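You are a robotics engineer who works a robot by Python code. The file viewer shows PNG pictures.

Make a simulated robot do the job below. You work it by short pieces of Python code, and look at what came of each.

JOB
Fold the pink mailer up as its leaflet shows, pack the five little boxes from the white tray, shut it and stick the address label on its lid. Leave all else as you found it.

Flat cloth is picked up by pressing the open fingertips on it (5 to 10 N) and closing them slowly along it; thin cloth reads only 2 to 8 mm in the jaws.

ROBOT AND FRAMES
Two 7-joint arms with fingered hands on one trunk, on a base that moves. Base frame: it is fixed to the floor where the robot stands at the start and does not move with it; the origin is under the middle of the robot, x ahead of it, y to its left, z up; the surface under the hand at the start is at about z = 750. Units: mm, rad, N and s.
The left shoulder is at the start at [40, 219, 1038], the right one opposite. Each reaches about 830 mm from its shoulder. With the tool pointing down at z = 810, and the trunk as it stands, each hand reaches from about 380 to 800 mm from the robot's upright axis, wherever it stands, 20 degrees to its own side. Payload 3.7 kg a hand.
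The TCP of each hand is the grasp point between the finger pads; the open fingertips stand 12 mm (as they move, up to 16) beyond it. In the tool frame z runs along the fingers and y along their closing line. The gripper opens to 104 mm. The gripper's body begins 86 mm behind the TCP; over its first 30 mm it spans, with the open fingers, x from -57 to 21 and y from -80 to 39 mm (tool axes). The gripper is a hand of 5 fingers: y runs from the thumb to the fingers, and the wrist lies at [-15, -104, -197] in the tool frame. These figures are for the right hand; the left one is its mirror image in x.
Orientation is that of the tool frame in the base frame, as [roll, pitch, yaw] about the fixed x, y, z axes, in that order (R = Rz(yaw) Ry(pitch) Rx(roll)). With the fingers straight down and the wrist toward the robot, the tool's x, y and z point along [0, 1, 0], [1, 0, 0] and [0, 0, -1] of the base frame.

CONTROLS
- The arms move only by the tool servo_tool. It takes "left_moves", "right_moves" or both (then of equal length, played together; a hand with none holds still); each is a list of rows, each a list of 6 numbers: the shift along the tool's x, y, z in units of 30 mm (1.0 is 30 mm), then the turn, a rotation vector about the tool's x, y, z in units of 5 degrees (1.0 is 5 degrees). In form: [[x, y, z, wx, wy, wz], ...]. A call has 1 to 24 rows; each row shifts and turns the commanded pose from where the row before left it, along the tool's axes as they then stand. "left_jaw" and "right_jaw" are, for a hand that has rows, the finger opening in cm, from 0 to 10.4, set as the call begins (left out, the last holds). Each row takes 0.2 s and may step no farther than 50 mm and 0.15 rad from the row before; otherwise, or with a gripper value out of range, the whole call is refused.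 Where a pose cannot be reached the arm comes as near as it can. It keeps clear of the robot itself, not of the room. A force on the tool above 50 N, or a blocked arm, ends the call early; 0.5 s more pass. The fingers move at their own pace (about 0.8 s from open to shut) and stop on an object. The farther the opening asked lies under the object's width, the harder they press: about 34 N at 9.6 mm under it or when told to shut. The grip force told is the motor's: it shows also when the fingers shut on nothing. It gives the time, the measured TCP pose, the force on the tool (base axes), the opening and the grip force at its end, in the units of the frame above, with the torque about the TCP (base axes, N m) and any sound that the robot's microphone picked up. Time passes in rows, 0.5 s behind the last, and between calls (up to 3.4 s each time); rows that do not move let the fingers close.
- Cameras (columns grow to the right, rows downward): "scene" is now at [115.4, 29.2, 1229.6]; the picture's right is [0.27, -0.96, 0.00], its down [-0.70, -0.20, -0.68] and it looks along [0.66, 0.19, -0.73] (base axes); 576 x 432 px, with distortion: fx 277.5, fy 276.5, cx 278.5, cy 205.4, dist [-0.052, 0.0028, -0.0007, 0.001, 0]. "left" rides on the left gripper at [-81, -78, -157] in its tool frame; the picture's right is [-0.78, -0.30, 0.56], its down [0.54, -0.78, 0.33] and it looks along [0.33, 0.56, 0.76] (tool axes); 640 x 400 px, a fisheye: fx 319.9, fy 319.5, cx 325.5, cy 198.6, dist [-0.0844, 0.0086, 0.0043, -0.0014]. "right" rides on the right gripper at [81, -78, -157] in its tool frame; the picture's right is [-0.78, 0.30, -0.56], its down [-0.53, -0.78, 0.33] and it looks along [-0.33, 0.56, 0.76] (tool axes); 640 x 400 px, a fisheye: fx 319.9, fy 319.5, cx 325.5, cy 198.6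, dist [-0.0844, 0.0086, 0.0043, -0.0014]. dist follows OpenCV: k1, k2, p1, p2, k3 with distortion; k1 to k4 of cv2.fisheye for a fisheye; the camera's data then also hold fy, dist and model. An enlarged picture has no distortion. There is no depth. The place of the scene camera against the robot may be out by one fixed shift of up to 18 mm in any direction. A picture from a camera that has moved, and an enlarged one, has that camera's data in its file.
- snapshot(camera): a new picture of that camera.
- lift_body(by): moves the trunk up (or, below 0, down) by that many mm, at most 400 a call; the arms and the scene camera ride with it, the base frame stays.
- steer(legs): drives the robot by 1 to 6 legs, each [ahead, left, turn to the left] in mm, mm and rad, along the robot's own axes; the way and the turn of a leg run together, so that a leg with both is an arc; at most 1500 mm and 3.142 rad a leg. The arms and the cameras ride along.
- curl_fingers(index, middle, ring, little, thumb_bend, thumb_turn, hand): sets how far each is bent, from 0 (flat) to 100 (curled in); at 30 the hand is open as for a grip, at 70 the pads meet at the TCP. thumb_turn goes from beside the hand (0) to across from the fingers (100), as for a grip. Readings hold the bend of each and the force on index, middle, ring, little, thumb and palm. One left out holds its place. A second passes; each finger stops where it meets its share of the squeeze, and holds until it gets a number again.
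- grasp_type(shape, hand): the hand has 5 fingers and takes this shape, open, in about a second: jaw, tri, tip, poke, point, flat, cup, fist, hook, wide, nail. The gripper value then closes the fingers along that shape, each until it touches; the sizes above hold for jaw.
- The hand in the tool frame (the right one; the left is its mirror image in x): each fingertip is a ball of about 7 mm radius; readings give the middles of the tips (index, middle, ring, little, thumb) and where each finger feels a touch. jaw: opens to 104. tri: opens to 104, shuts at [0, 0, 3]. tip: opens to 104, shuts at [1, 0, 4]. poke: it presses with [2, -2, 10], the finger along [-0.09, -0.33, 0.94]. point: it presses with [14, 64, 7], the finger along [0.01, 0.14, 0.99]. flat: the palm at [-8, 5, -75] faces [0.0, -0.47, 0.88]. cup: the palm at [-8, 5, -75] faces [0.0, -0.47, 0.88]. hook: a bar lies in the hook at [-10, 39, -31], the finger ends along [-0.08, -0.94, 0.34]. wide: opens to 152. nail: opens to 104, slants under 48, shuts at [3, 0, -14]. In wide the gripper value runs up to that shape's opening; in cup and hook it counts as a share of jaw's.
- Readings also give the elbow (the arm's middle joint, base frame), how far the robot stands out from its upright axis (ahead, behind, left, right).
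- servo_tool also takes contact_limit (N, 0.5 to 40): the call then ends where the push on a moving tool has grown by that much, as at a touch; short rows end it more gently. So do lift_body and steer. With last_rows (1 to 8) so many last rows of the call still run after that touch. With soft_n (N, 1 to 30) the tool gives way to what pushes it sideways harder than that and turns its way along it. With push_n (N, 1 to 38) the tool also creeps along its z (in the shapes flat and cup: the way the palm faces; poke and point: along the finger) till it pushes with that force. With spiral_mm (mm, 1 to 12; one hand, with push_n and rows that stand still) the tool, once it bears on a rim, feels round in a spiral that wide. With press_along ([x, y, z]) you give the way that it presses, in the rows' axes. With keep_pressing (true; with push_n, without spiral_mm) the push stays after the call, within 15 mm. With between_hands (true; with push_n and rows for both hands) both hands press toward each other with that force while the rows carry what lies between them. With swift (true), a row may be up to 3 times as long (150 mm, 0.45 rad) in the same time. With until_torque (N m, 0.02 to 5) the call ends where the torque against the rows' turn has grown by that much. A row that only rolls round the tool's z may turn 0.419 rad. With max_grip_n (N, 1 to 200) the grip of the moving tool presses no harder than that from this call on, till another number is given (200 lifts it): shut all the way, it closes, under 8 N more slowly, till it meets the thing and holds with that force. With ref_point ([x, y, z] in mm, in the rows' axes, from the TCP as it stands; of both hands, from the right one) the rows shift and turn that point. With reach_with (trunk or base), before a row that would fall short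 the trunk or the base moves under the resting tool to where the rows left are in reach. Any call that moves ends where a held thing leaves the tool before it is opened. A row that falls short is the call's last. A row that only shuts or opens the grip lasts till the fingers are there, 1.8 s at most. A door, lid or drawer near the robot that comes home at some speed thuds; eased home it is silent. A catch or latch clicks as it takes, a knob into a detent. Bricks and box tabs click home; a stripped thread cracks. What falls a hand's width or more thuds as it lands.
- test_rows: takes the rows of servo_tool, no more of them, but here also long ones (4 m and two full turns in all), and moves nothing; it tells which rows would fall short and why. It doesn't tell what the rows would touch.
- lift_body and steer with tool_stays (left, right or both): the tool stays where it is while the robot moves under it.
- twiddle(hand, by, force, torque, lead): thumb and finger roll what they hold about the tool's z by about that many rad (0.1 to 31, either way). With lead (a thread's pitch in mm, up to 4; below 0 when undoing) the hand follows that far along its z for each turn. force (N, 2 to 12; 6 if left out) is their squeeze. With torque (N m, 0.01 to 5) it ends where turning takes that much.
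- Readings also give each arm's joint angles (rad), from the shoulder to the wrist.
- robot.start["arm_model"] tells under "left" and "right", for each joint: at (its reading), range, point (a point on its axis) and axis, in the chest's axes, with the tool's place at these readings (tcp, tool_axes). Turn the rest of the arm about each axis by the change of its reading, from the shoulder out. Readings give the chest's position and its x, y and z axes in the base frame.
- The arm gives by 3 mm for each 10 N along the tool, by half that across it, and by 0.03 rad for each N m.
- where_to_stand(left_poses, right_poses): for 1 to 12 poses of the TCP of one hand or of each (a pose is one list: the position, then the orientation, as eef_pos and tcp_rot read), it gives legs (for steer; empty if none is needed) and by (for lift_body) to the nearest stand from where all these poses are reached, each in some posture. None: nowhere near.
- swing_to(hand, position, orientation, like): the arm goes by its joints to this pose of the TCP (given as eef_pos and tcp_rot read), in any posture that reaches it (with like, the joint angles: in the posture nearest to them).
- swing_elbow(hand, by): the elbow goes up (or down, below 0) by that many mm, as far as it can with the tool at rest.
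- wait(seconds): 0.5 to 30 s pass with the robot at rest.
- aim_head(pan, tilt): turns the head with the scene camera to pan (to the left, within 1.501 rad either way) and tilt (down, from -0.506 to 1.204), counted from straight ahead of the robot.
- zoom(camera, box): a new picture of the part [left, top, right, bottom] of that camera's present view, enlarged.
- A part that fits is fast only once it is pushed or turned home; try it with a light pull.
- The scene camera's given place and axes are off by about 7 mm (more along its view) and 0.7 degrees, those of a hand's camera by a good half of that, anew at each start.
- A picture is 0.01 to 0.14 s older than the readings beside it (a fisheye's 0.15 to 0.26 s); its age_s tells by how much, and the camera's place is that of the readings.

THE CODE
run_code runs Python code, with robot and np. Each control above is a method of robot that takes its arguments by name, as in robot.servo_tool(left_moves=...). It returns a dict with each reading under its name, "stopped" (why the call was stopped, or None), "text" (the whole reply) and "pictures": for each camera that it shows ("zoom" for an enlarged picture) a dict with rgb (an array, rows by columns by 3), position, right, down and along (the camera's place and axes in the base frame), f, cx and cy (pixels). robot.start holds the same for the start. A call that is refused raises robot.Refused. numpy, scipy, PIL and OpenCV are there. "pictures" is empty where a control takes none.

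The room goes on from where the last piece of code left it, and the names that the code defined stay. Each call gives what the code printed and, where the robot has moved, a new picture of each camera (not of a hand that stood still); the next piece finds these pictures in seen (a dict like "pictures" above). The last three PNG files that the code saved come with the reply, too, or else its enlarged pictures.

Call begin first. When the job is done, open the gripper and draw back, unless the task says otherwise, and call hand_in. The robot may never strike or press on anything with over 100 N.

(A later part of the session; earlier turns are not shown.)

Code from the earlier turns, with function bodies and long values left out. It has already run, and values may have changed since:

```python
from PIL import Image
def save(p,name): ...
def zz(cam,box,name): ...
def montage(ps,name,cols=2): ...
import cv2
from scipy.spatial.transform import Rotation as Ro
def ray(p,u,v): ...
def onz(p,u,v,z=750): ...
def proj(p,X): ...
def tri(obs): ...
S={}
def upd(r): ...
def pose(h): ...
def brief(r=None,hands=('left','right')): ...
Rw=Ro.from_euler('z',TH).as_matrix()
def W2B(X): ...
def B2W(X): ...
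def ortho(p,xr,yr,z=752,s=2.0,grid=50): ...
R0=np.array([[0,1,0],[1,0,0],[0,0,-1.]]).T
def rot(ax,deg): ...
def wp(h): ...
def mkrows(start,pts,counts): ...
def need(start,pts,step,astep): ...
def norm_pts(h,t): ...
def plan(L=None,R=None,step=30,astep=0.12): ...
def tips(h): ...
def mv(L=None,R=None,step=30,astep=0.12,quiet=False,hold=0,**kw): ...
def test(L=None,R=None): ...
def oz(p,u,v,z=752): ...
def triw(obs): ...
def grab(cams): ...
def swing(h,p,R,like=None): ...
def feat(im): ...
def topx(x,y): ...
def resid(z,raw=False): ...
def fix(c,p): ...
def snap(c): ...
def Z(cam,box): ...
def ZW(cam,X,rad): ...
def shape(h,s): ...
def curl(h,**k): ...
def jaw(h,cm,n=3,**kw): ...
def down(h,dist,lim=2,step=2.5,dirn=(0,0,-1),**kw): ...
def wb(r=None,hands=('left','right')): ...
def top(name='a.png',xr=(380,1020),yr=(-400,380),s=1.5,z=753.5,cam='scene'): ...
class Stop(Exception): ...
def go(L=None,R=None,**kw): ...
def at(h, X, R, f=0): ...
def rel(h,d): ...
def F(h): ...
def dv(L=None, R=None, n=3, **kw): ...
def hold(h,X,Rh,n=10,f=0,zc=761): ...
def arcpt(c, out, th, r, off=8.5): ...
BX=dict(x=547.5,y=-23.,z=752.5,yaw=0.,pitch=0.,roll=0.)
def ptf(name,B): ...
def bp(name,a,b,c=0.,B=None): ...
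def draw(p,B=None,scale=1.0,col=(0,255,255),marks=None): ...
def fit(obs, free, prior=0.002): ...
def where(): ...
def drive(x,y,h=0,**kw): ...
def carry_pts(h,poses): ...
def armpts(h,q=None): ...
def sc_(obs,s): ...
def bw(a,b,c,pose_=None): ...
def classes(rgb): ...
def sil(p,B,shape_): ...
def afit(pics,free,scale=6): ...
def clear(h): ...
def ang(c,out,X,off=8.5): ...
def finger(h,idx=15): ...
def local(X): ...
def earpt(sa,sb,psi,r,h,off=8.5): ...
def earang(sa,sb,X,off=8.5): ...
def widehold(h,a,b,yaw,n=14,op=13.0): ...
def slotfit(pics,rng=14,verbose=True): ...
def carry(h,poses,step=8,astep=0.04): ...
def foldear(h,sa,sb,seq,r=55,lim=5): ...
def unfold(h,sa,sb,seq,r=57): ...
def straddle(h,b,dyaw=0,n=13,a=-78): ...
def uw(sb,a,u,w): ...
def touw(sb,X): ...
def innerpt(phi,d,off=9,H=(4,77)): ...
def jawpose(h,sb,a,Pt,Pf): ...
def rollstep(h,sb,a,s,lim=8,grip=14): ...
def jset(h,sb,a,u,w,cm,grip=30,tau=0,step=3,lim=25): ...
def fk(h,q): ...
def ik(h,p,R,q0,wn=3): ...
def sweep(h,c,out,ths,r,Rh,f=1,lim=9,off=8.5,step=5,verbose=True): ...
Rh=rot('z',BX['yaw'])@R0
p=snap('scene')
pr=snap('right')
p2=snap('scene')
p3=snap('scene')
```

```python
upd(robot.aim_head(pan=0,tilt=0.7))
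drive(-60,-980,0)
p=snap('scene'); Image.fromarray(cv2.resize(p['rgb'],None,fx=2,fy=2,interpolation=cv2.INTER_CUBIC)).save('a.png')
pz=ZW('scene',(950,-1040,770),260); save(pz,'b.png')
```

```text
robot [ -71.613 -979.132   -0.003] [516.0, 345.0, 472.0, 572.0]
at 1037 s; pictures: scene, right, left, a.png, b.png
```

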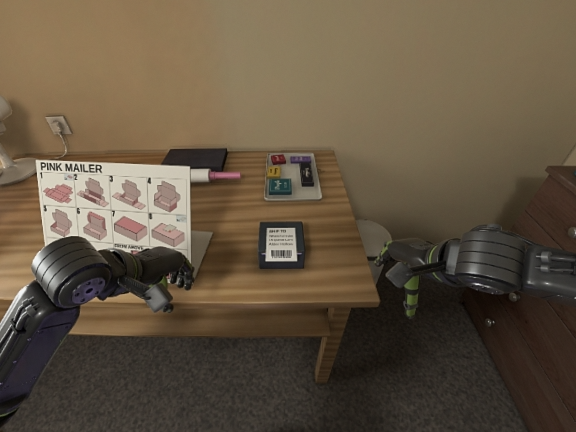

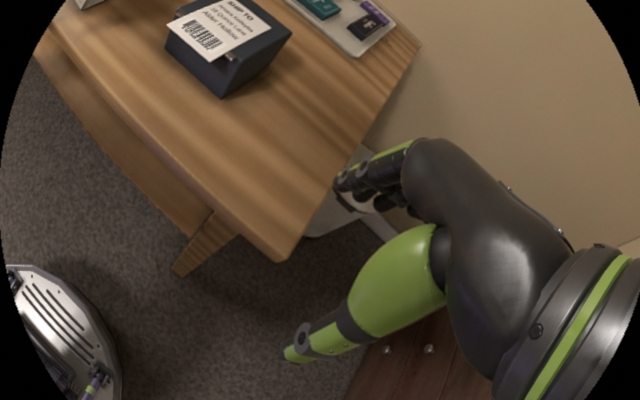

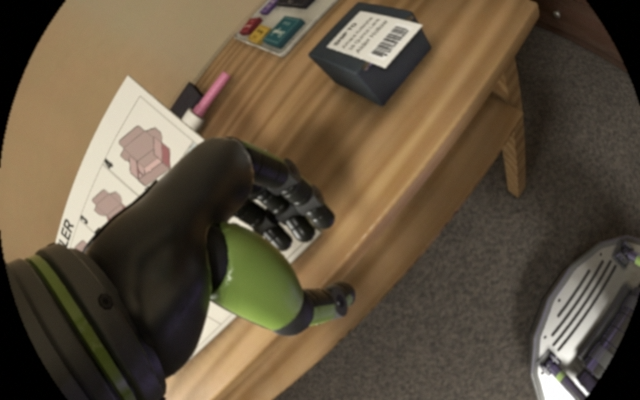

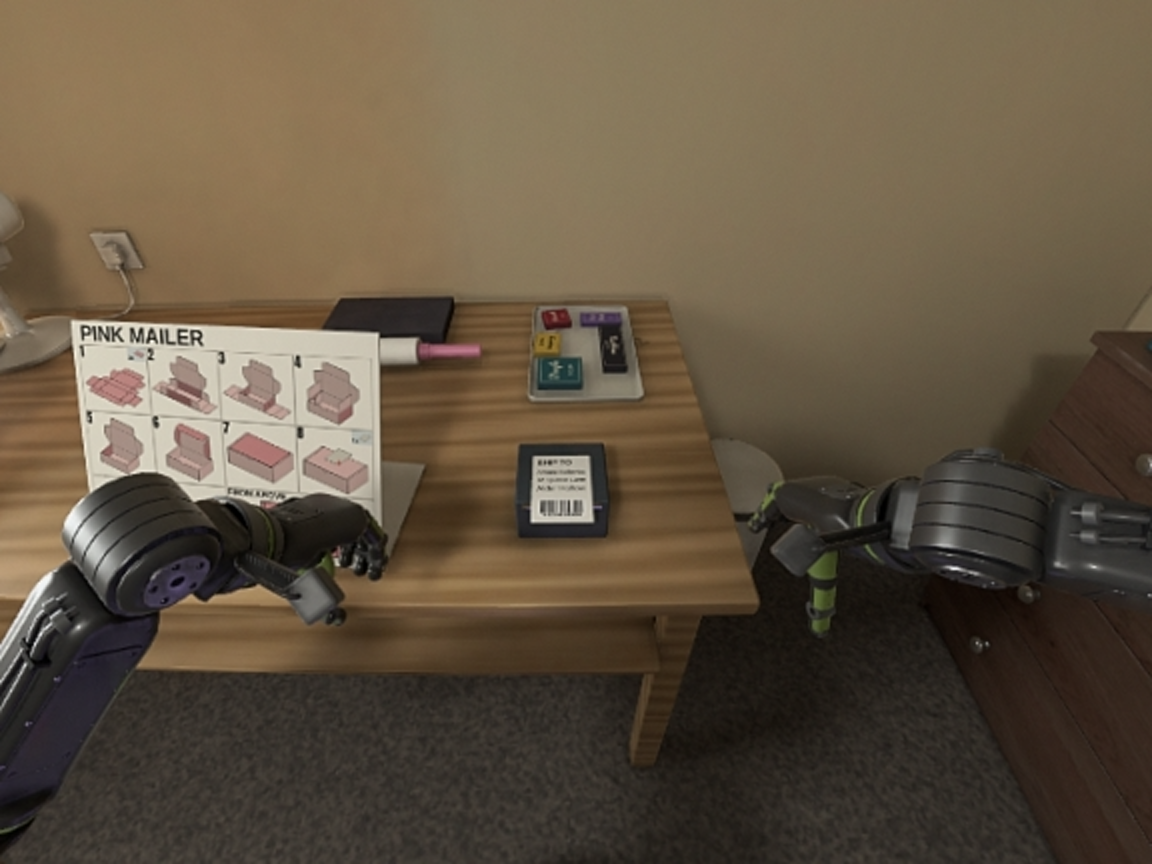

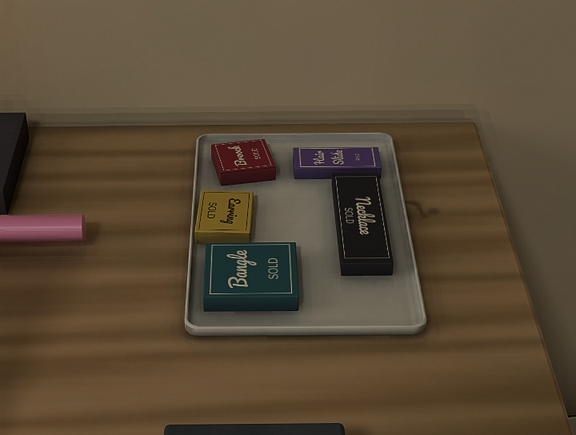

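```python
pz=ZW('scene',(960,-1040,770),150); Image.fromarray(cv2.resize(pz['rgb'],None,fx=2,fy=2,interpolation=cv2.INTER_CUBIC)).save('a.png')
print(pz['position'],B2W(pz['position']))
Image.fromarray(ortho(pz,(780,1140),(-1180,-900),z=780,s=3)).save('b.png')
for n,(u,v,z) in dict(dr1=(920,600,0),dr2=(1060,860,0),tcorner=(757,600,751),tback=(668,301,751),leg=(645,765,0)).items(): print(n,np.round(oz(p,u/2,v/2,z)))
print(robot.start['arm_model']['right'])
print(robot.start['text'][:3000])
```

```text
[  99.931 -289.251 1357.976] [  62.032 -991.82  1357.976]
dr1 [  843. -1980.     0.]
dr2 [  248. -1983.     0.]
tcorner [  420. -1233.   751.]
tback [ 1160. -1248.   751.]
leg [  466. -1174.     0.]
{'at': [1.79123, 0.18169, -1.19642, 1.49261, -2.02266, 1.80345, -1.96367], 'range': [[-1.15192, 2.96706], [-0.40143, 2.56563], [-2.56563, 2.56563], [0.03491, 2.51327], [-2.86234, 2.86234], [-2.00713, 2.00713], [-3.00197, 3.00197]], 'point': [[38.8, -152.6, 0.3], [38.8, -221.1, 0.2], [130.1, -238.3, 20.7], [344.8, -260.3, 76.6], [378.7, -181.2, 118.8], [410.2, -2.5, 200.6], [443.4, -2.3, 156.7]], 'axis': [[0.0, -1.0, -0.0019], [0.2197, 0.0018, -0.9756], [0.9595, -0.1812, 0.2158], [-0.269, -0.3614, 0.8928], [0.1584, 0.8977, 0.4111], [-0.7372, 0.3845, -0.5556], [0.6026, 0.0023, -0.798]], 'slides': [False, False, False, False, False, False, False], 'tcp': [514.9, 13.1, 3.5], 'tool_axes': [[0.0, 1.0, 0.0029], [1.0, 0.0, 0.001], [0.001, 0.0029, -1.0]]}
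time: 0.0
left_eef_pos: [378.8, 364.1, 974.8]
left_tcp_rot: [-3.139, 0.002, 1.571]
left_contact_force: [0.3, 0.0, -0.1]
left_wrist_torque: [-0.01, 0.02, 0.03]
left_width: 103.6
left_finger_force: 0.0
left_shape: jaw
left_bend: [30.0, 30.0, 30.0, 30.0, 30.0, 97.0]
left_finger forces: [0.0, 0.0, 0.1, 0.0, 0.0, 0.0]
left_fingertips: [[-5.7, 58.0, 3.4], [10.6, 59.0, 4.1], [28.2, 59.8, -0.3], [43.0, 57.0, -18.8], [0.5, -59.2, 1.6]]
left_joint angles: [0.681, 1.463, -0.089, 2.201, 1.45, -1.59, 0.635]
left_elbow: [76.0, 533.3, 1022.0]
right_eef_pos: [517.4, 17.1, 1040.6]
right_tcp_rot: [-3.141, 0.002, 1.57]
right_contact_force: [0.8, 0.1, 0.0]
right_wrist_torque: [0.01, 0.0, 0.02]
right_width: 103.3
right_finger_force: 0.1
right_shape: jaw
right_bend: [30.0, 30.0, 30.0, 30.0, 30.0, 97.0]
right_finger forces: [0.1, 0.1, 0.0, 0.0, 0.0, 0.0]
right_fingertips: [[6.7, 58.1, 2.7], [-10.6, 58.4, 3.5], [-28.2, 59.0, -0.4], [-42.5, 57.6, -19.1], [-1.1, -58.5, 2.1]]
right_joint angles: [1.791, 0.182, -1.196, 1.492, -2.023, 1.803, -1.963]
right_elbow: [344.6, -255.6, 1112.1]
trunk travel left (down, up): [-275.0, 196.0]
robot x, y, heading: [2.8, 2.0, 0.001]
stands out: [593.0, 409.0, 606.0, 326.0]
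chest position: [1.2, 1.7, 1037.8]
chest axes: [[1.0, 0.0, -0.0012], [0.0, 1.0, -0.0019], [0.0012, 0.0019, 1.0]]
head pan, tilt: [0.279, 0.817]
at 1039 s; pictures: a.png, b.png
```

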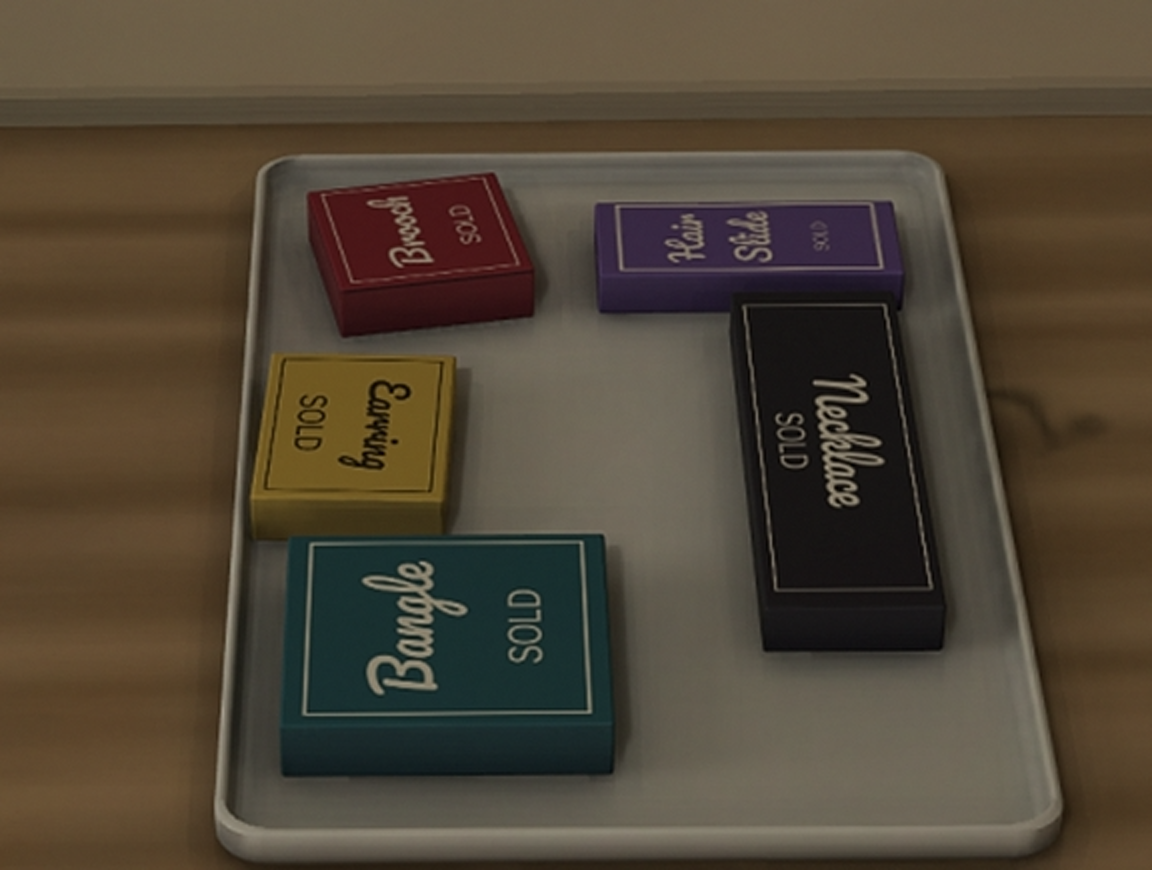

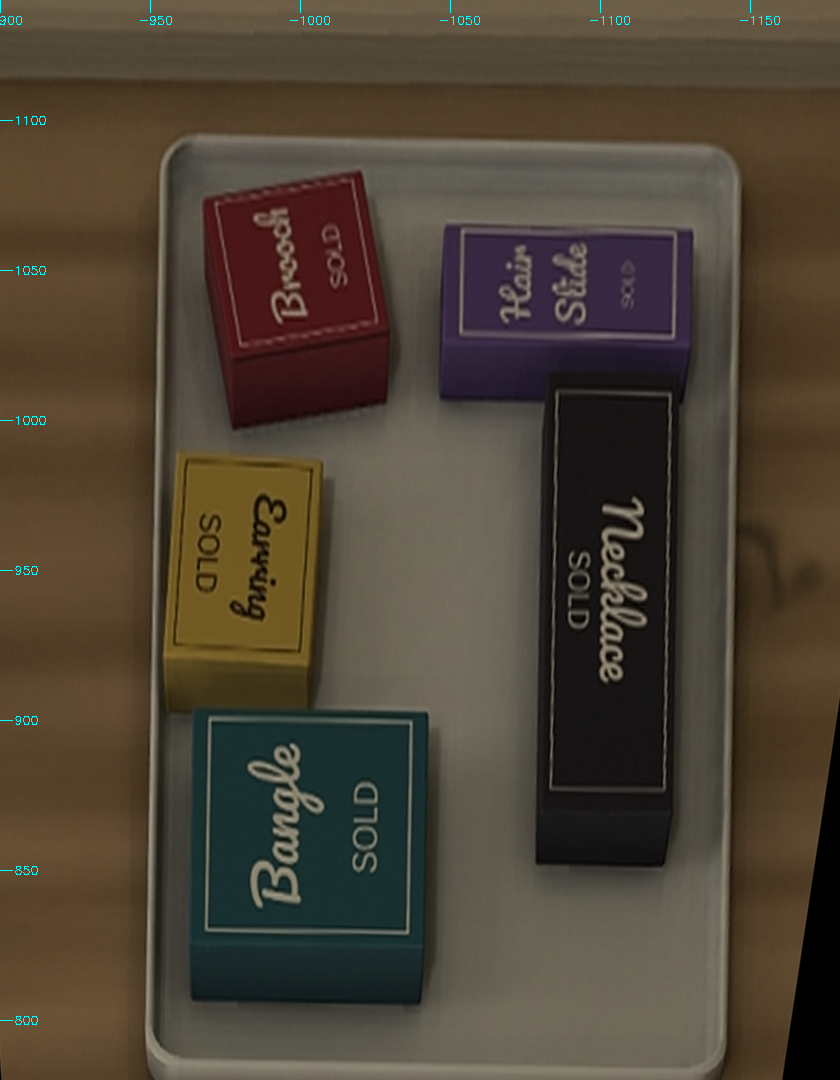

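```python
def eul(R): return [float(x) for x in Ro.from_matrix(Rw@R).as_euler('xyz')]
def wts(h,p,R):
    r=robot.where_to_stand(**{h+'_poses':[[float(x) for x in W2B(p)]+eul(R)]}); return r['text']
for tl in (0,15,30):
    print(tl,wts('right',np.array([1065,-1000,768.]),rot('y',-tl)@R0))
upd(robot.aim_head(pan=0,tilt=1.2)); p4=snap('scene'); Image.fromarray(cv2.resize(p4['rgb'],None,fx=2,fy=2,interpolation=cv2.INTER_CUBIC)).save('a.png')
pr=snap('right'); pl=snap('left')
zr=Z('right',[0,200,200,400]); save(zr,'b.png'); zl=Z('left',[440,200,640,400]); save(zl,'c.png')
```

```text
0 legs: [[525.0, 150.0, 0.0], [0.0, 0.0, 0.262]]
by: 0.0
15 legs: [[525.0, 150.0, 0.0]]
by: 0.0
30 legs: [[450.0, 150.0, 0.0]]
by: -100.0
at 1045 s; pictures: scene, a.png, b.png, c.png
```

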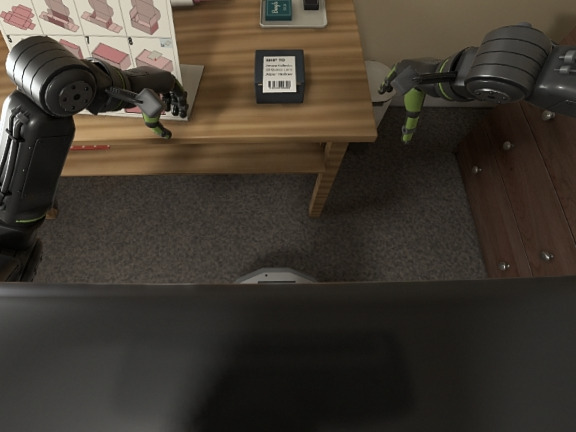

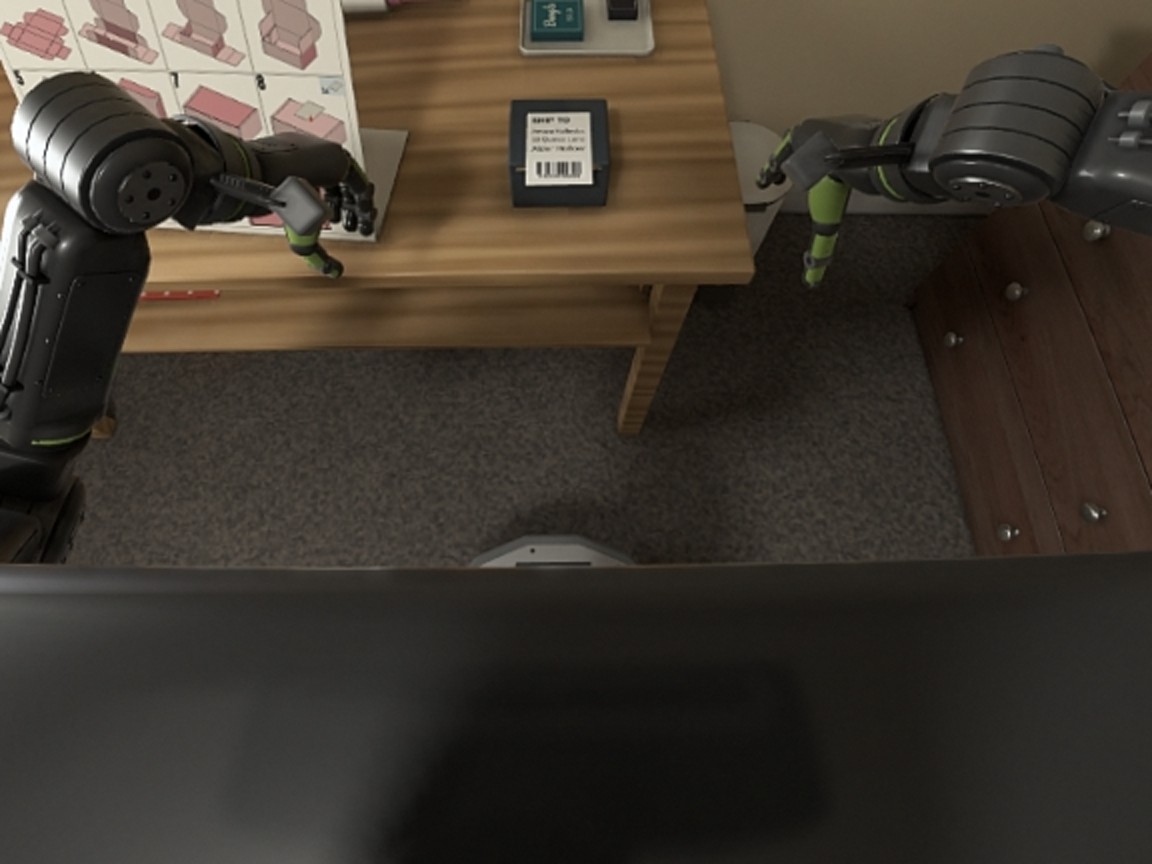

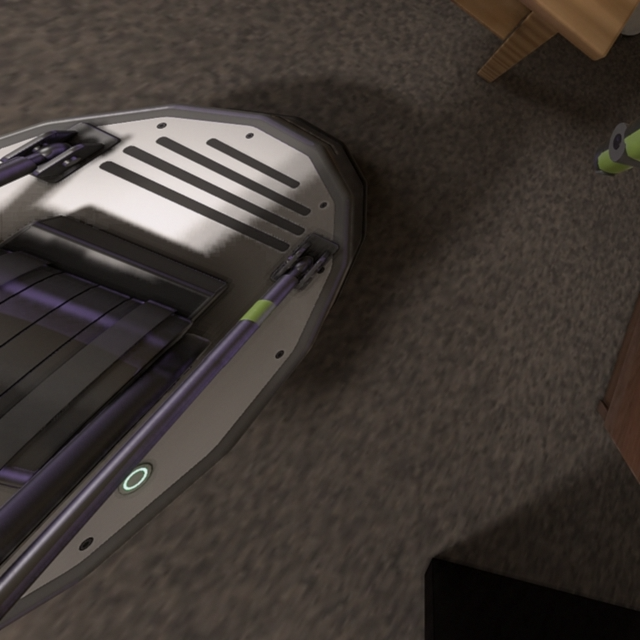

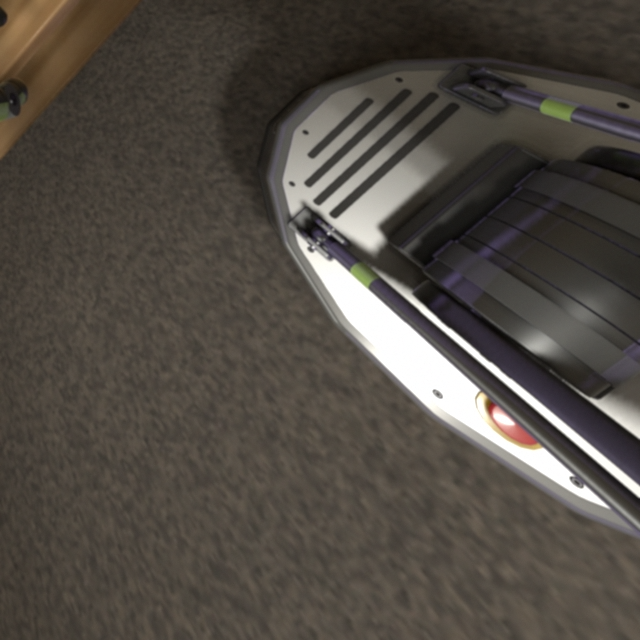

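```python
upd(robot.aim_head(pan=0,tilt=0.8))
t=(np.array([300,-1330,850.]),rot('z',75)@R0)
test(R=t); go(R=t,step=20,astep=0.1)
pr=snap('right'); print(B2W(pr['position']),Rw.T@pr['along'])
z1=ZW('right',(0,-980,650),700); save(z1,'a.png')
z2=Z('right',[0,0,260,260]); save(z2,'b.png')
```

```text
every row is in reach
right fingertips at the last pose, as now bent (base frame): [[384.0, -535.0, 846.0], [401.0, -534.0, 846.0], [418.0, -535.0, 850.0], [433.0, -540.0, 869.0], [376.0, -650.0, 848.0]]
[  198.574 -1382.827  1005.562] [ 0.468  0.45  -0.76 ]
at 1052 s; pictures: scene, right, a.png, b.png
```

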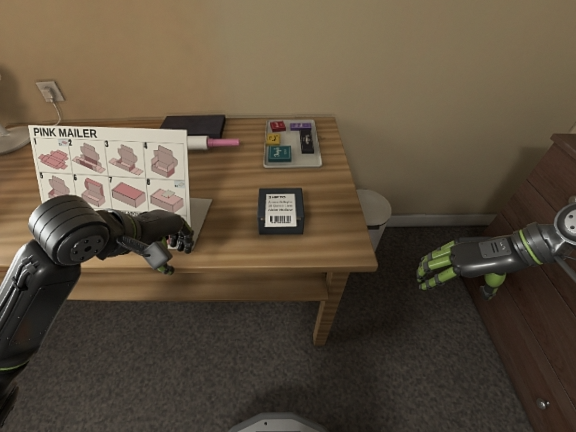

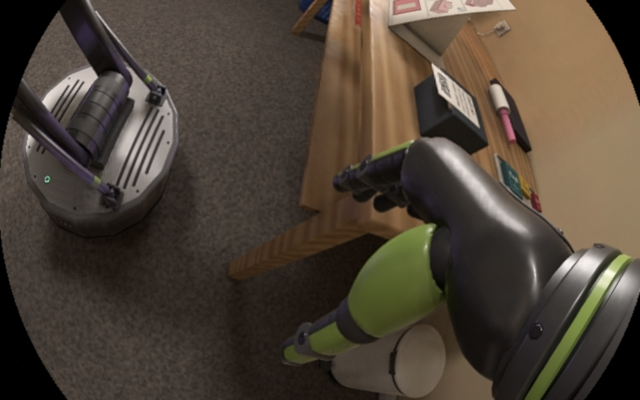

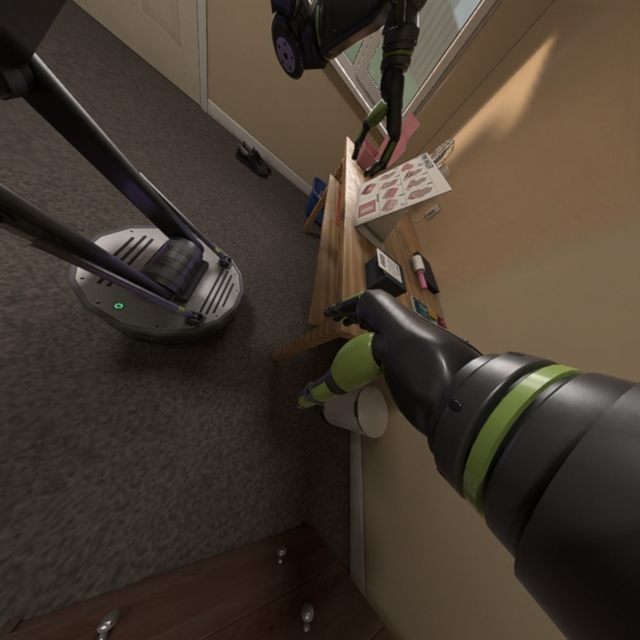

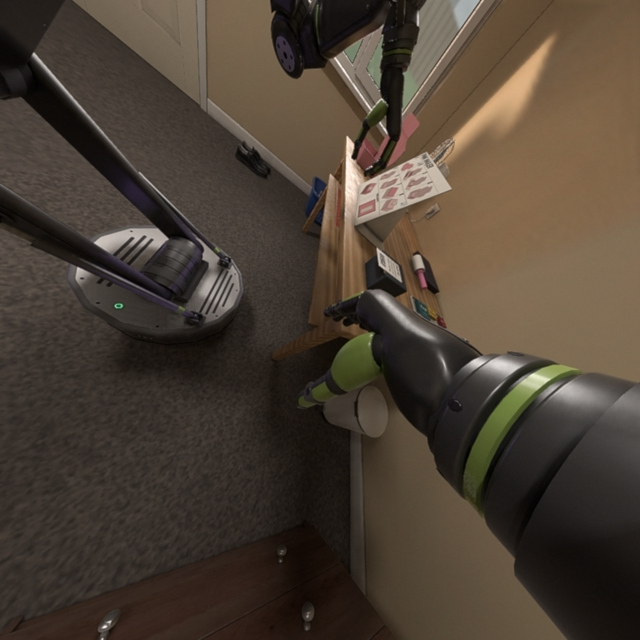

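```python
t=(np.array([200,-1330,850.]),rot('z',110)@rot('y',-25)@R0)
test(R=t); go(R=t,step=20,astep=0.1)
pr2=snap('right'); print(B2W(pr2['position']),Rw.T@pr2['along'])
z1=Z('right',[0,0,300,300]); save(z1,'a.png')
def sideview(p,y,xr=(-500,600),zr=(0,1300),s=0.7):
    xs=np.arange(xr[0],xr[1],1/s); zs=np.arange(zr[1],zr[0],-1/s); X,Zz=np.meshgrid(xs,zs)
    P=W2B(np.stack([X.ravel(),np.full(X.size,y),Zz.ravel()],1)); uv=proj(p,P).reshape(X.shape+(2,)).astype(np.float32)
    im=cv2.remap(p['rgb'],uv[...,0],uv[...,1],cv2.INTER_CUBIC)
    for x in range(xr[0],xr[1],100):
        u=int((x-xr[0])*s); cv2.line(im,(u,0),(u,10),(0,255,255),1); cv2.putText(im,str(x),(u-12,22),0,0.4,(0,255,255),1)
    for z in range(zr[0],zr[1],100):
        v=int((zr[1]-z)*s); cv2.line(im,(0,v),(10,v),(0,255,255),1); cv2.putText(im,str(z),(12,v+4),0,0.4,(0,255,255),1)
    return im
Image.fromarray(sideview(z1,-1080)).save('b.png')
```

```text
every row is in reach
right fingertips at the last pose, as now bent (base frame): [[254.0, -562.0, 870.0], [268.0, -552.0, 871.0], [283.0, -544.0, 875.0], [301.0, -547.0, 891.0], [308.0, -652.0, 824.0]]
[  166.993 -1486.135   959.637] [ 0.037  0.888 -0.457]
at 1056 s; pictures: scene, right, a.png, b.png
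```

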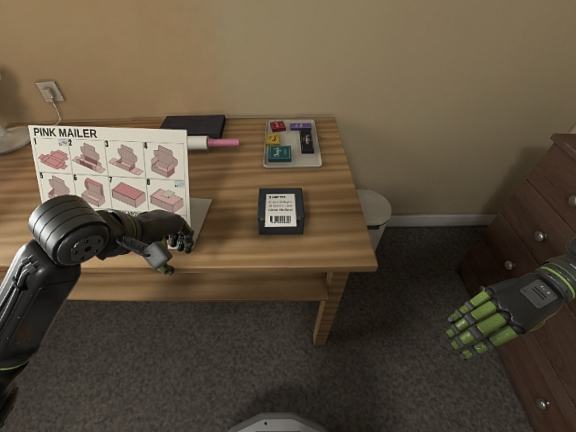

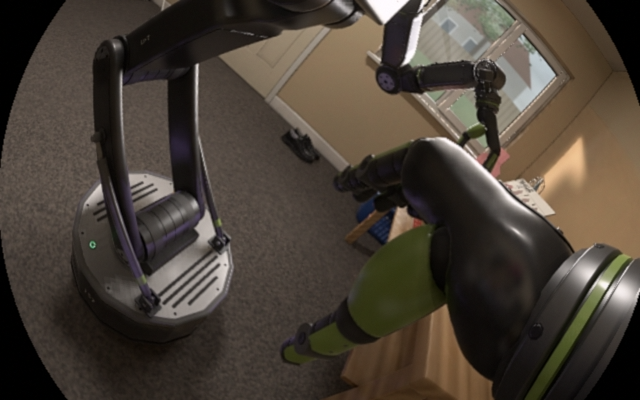

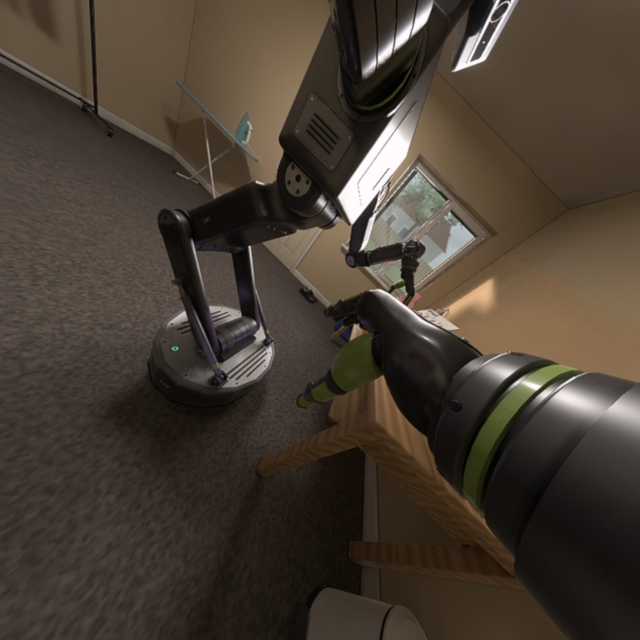

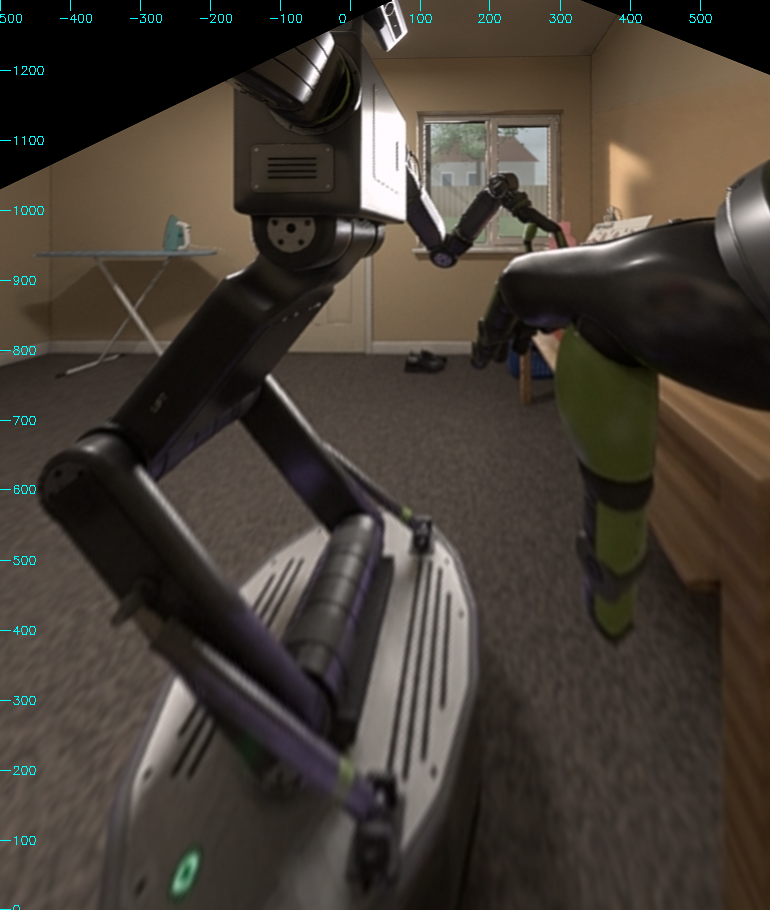

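```python
print('shelf corner',triw([(p,656/2,672/2),(p4,645/2,345/2),(pr,302,206)]))
print('shelf corner2',triw([(p4,645/2,345/2),(pr,302,206),(pr2,342,377)]))
print('piston mount R',triw([(pr,110,196),(pr2,148,302)]))
print('piston mount L',triw([(pr,157,96),(pr2,220,241)]))
print('led',triw([(pr,47,179),(pr2,93,244)]))
print('leg foot',oz(pr,232,277,0),oz(pr,230,268,0),oz(p4,619/2,432/2,0),oz(p4,640/2,434/2,0))
for uv in ((177,130),(160,180),(130,205),(95,215),(50,200)): print(np.round(oz(pr,*uv,270)),end=' ')
print(where())
for uv in ((100,236),(135,226),(165,190),(60,228)): print(np.round(oz(pr,*uv,20)),end=' ')
```

```text
shelf corner (array([  436.566, -1135.58 ,   531.454]), [2.5, 1.8, 4.2])
shelf corner2 (array([  439.107, -1135.295,   532.104]), [4.2, 1.6, 2.6])
piston mount R (array([   58.977, -1147.712,   261.472]), [1.3, 1.3])
piston mount L (array([  69.856, -850.296,  297.756]), [2.1, 2.1])
led (array([ -138.384, -1172.324,   266.881]), [0.2, 0.2])
leg foot [  486.828 -1194.232     0.   ] [  474.897 -1165.946     0.   ] [  472.867 -1148.107     0.   ] [  466.468 -1200.325     0.   ]
[ 168. -912.  270.] [  173. -1065.   270.] [  118. -1153.   270.] [   36. -1207.   270.] [ -103. -1218.   270.] [ -71.671 -978.821   -0.003]
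[   20. -1205.    20.] [  128. -1134.    20.] [ 192. -985.   20.] [ -132. -1232.    20.]
at 1056 s; pictures: none, as the robot has not moved
```

```python
def rr(x,y,z):
    c=where(); return np.array([c[0],c[1],0])+rot('z',np.degrees(c[2]))@np.array([x,y,z],float)
pathL=[(rr(340,420,860),rot('z',20)@R0),(rr(150,570,780),rot('z',60)@R0),(rr(-100,520,680),rot('z',95)@R0)]
test(L=pathL)
for t in pathL:
    go(L=t,step=25,astep=0.12); print(clear('left'),S['left_joint angles'])
print(S['stands out'],where())
pathR=[(rr(380,-340,900),rot('z',50)@R0),(rr(470,-220,930),rot('z',0)@R0)]
test(R=pathR); go(R=pathR,step=25); print(clear('right'),S['right_joint angles'],S['stands out'])
```

```text
every row is in reach
left fingertips at the last pose, as now bent (base frame): [[-203.0, 234.0, 676.0], [-219.0, 229.0, 676.0], [-235.0, 227.0, 680.0], [-250.0, 225.0, 692.0], [-197.0, 183.0, 677.0]]
{'leaf': 235, 'fan': 814, 'sill': 1314, 'elbow': [-101.0, -539.0, 943.0]} [-0.405, 0.752, 0.525, 2.309, 0.635, -1.459, 0.51]
{'leaf': 395, 'fan': 896, 'sill': 1187, 'elbow': [-226.0, -657.0, 928.0]} [-0.752, 0.286, 0.99, 2.152, 0.471, -1.215, 0.517]
{'leaf': 549, 'fan': 1115, 'sill': 1246, 'elbow': [-316.0, -788.0, 1015.0]} [-1.152, -0.126, 0.853, 1.972, 0.162, -0.709, 1.119]
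[401.0, 351.0, 580.0, 593.0] [ -71.671 -978.821   -0.003]
every row is in reach
right fingertips at the last pose, as now bent (base frame): [[516.0, -436.0, 923.0], [521.0, -452.0, 923.0], [525.0, -469.0, 927.0], [524.0, -484.0, 946.0], [403.0, -458.0, 926.0]]
{'leaf': 425, 'fan': 1264, 'sill': 1925, 'elbow': [142.0, -1468.0, 1135.0]} [1.422, 1.047, -1.513, 2.15, 0.88, -1.283, 1.194] [543.0, 347.0, 581.0, 548.0]
at 1071 s; pictures: scene, right, left
```

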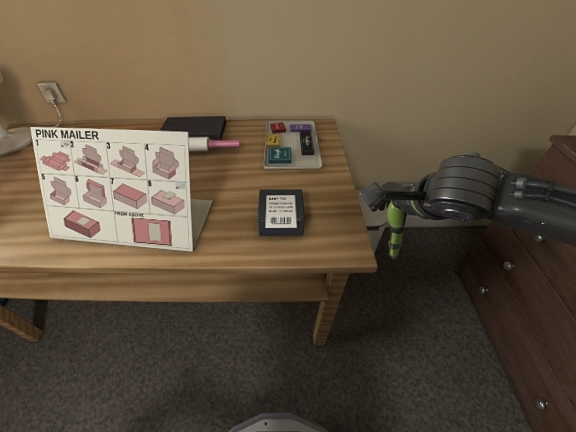

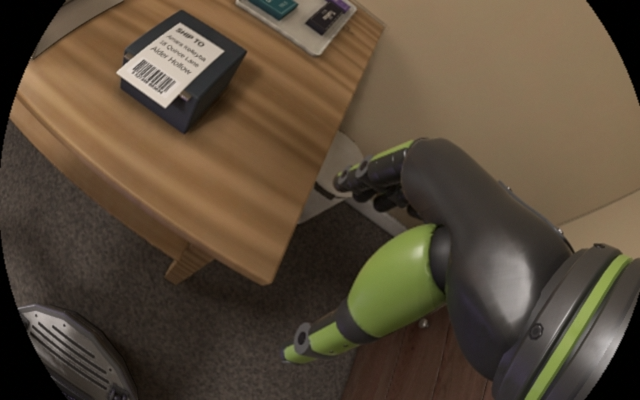

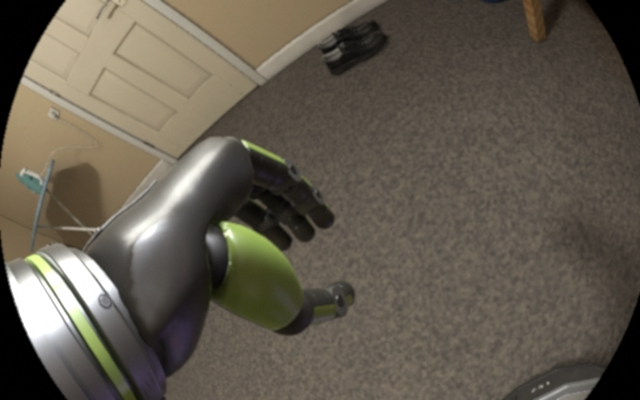

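```python
z1=Z('scene',[35,165,125,245]); Image.fromarray(cv2.resize(z1['rgb'],None,fx=1.8,fy=1.8,interpolation=cv2.INTER_CUBIC)).save('a.png')
z2=Z('scene',[108,170,200,252]); Image.fromarray(cv2.resize(z2['rgb'],None,fx=1.8,fy=1.8,interpolation=cv2.INTER_CUBIC)).save('b.png')
z3=ZW('right',(590,-1000,810),110); Image.fromarray(cv2.resize(z3['rgb'],None,fx=1.5,fy=1.5,interpolation=cv2.INTER_CUBIC)).save('c.png')
```

```text
at 1074 s; pictures: a.png, b.png, c.png
```

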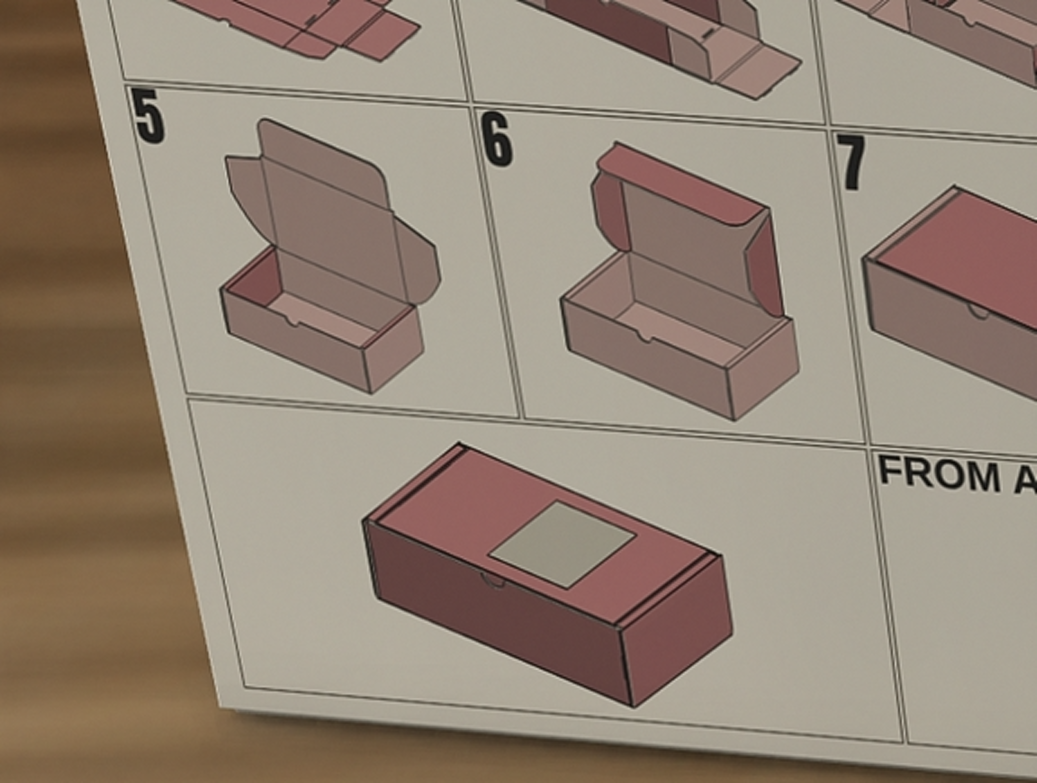

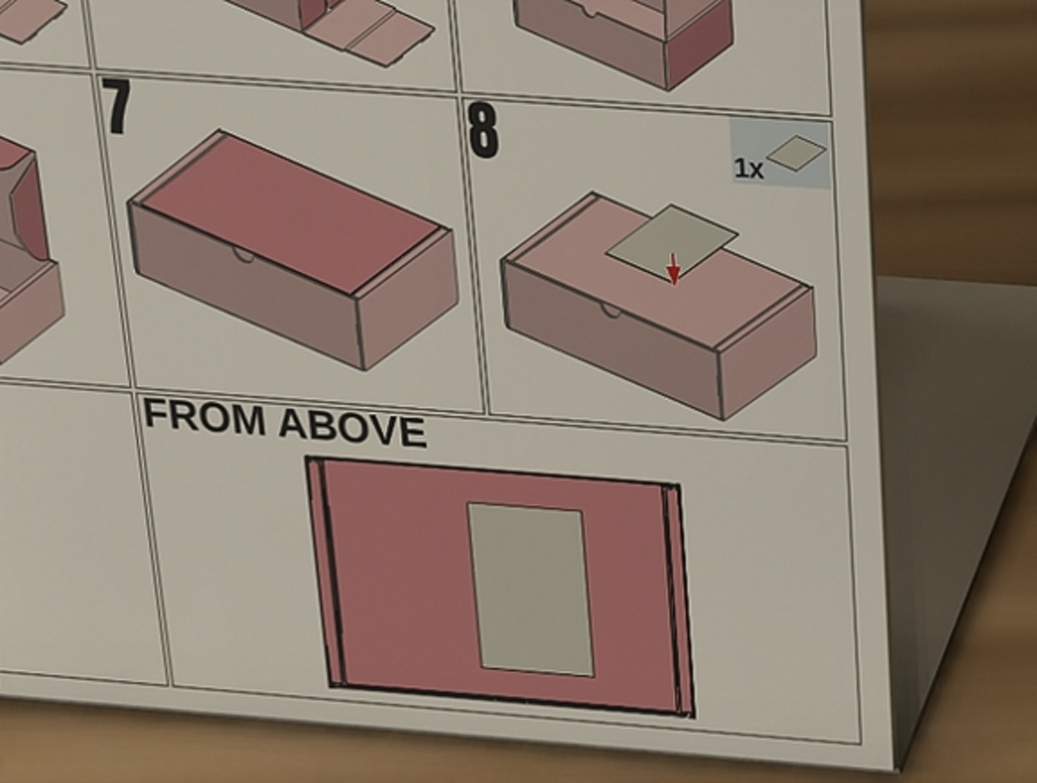

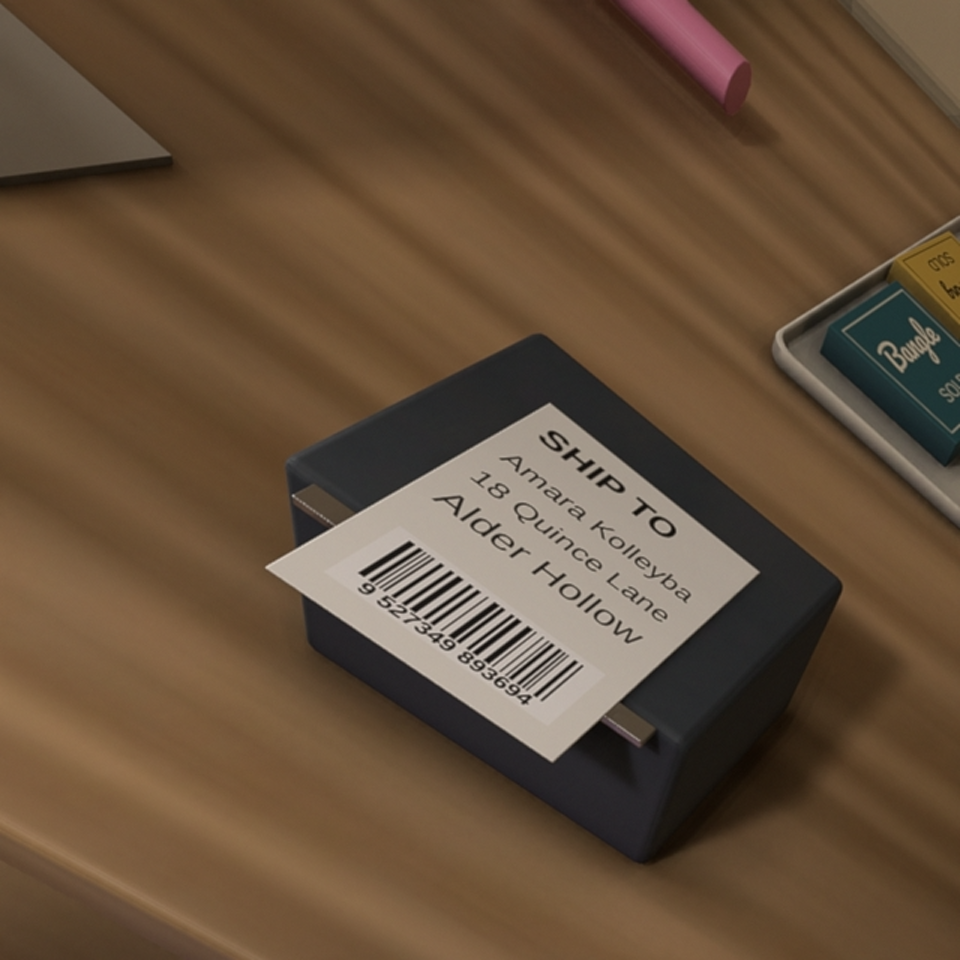

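```python
PARKL=rr(-100,520,680)-rr(0,0,0)
drive(60,-835,0)
print(clear('left'),clear('right'))
drive(240,-835,0)
print(clear('left'),clear('right'))
p=snap('scene'); Image.fromarray(cv2.resize(p['rgb'],None,fx=2,fy=2,interpolation=cv2.INTER_CUBIC)).save('a.png')
pl=snap('left'); zl=Z('left',[400,0,640,400]); save(zl,'b.png')
```

```text
robot [  60.059 -836.366   -0.001] [544.0, 347.0, 581.0, 548.0]
{'leaf': 433, 'fan': 932, 'sill': 1105, 'elbow': [-182.0, -646.0, 1016.0]} {'leaf': 244, 'fan': 1080, 'sill': 1785, 'elbow': [271.0, -1328.0, 1135.0]}
robot [ 242.675 -842.784   -0.005] [543.0, 347.0, 580.0, 549.0]
{'leaf': 259, 'fan': 781, 'sill': 1105, 'elbow': [-3.0, -645.0, 1015.0]} {'leaf': 179, 'fan': 1012, 'sill': 1784, 'elbow': [449.0, -1327.0, 1134.0]}
at 1082 s; pictures: scene, right, left, a.png, b.png
```

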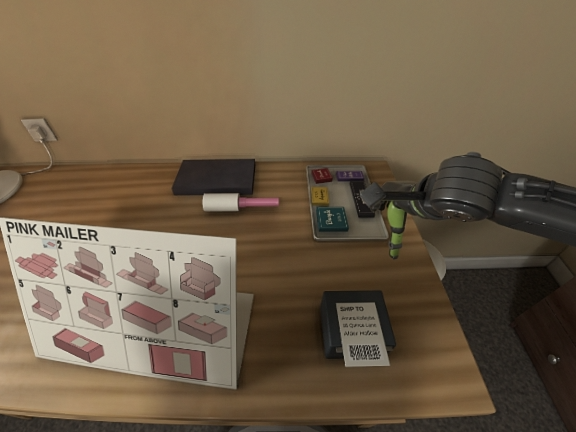

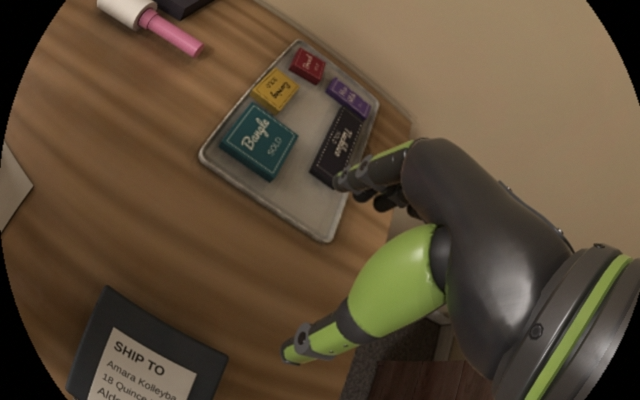

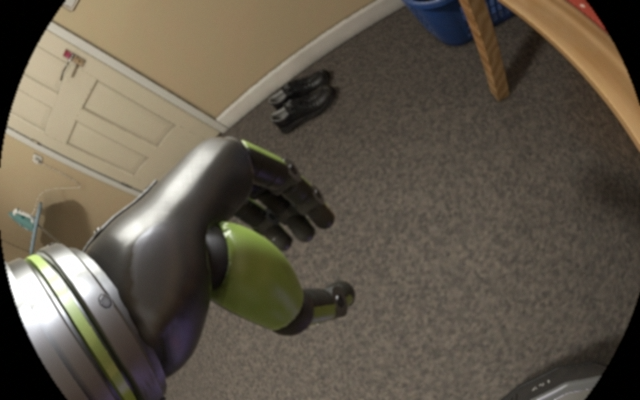

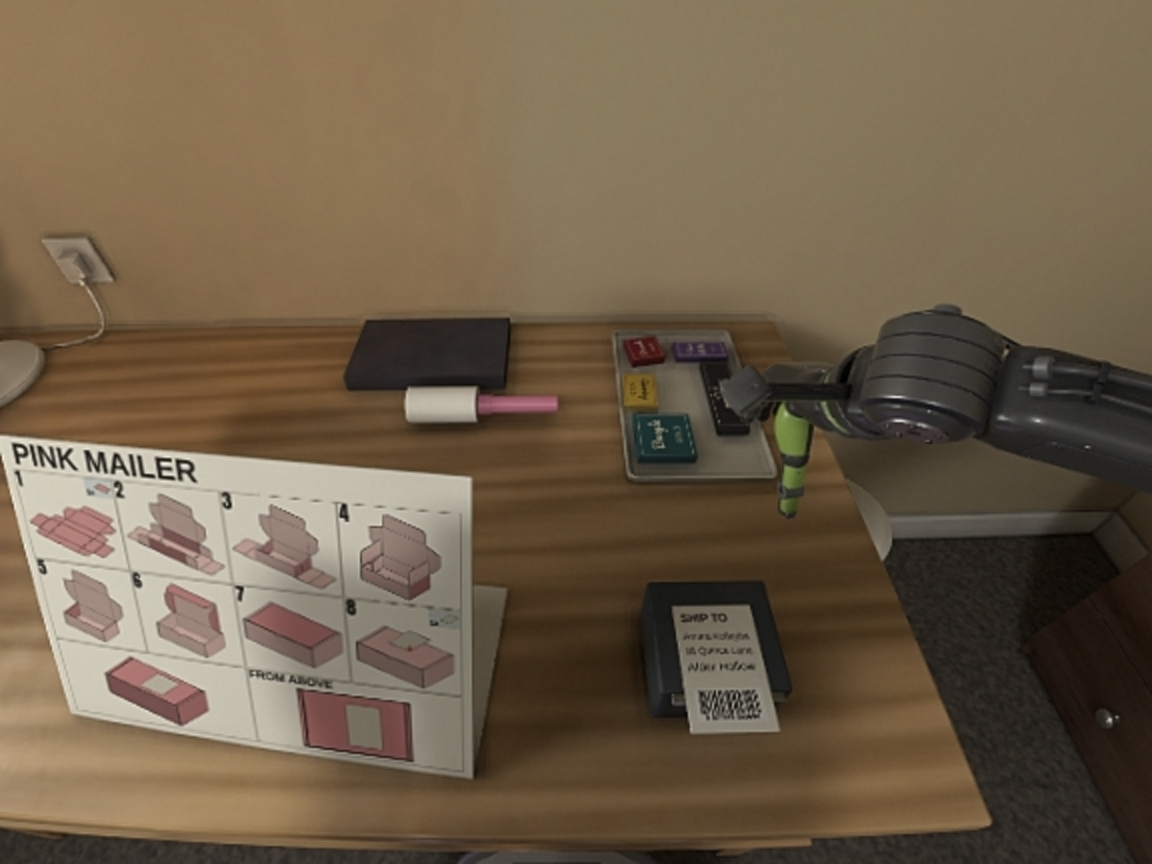

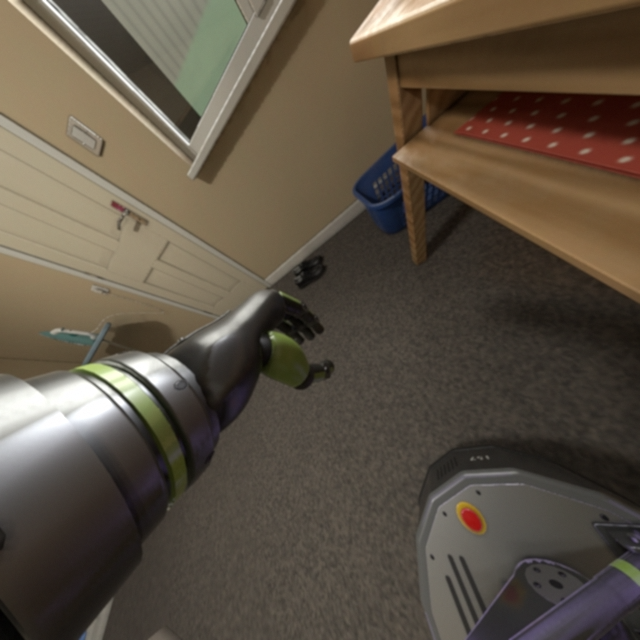

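```python
def big(p,name,s=1.6): Image.fromarray(cv2.resize(p['rgb'],None,fx=s,fy=s,interpolation=cv2.INTER_CUBIC)).save(name)
vA=ZW('right',(950,-1045,765),170); big(vA,'a.png')
go(R=(np.array([880,-1130,930.]),rot('z',25)@R0),step=20); robot.wait(seconds=0.5)
print(clear('right'))
vB=ZW('right',(950,-1045,765),190); big(vB,'b.png')
```

```text
{'leaf': 321, 'fan': 1084, 'sill': 1837, 'elbow': [511.0, -1276.0, 1127.0]}
at 1089 s; pictures: scene, right, a.png, b.png
```

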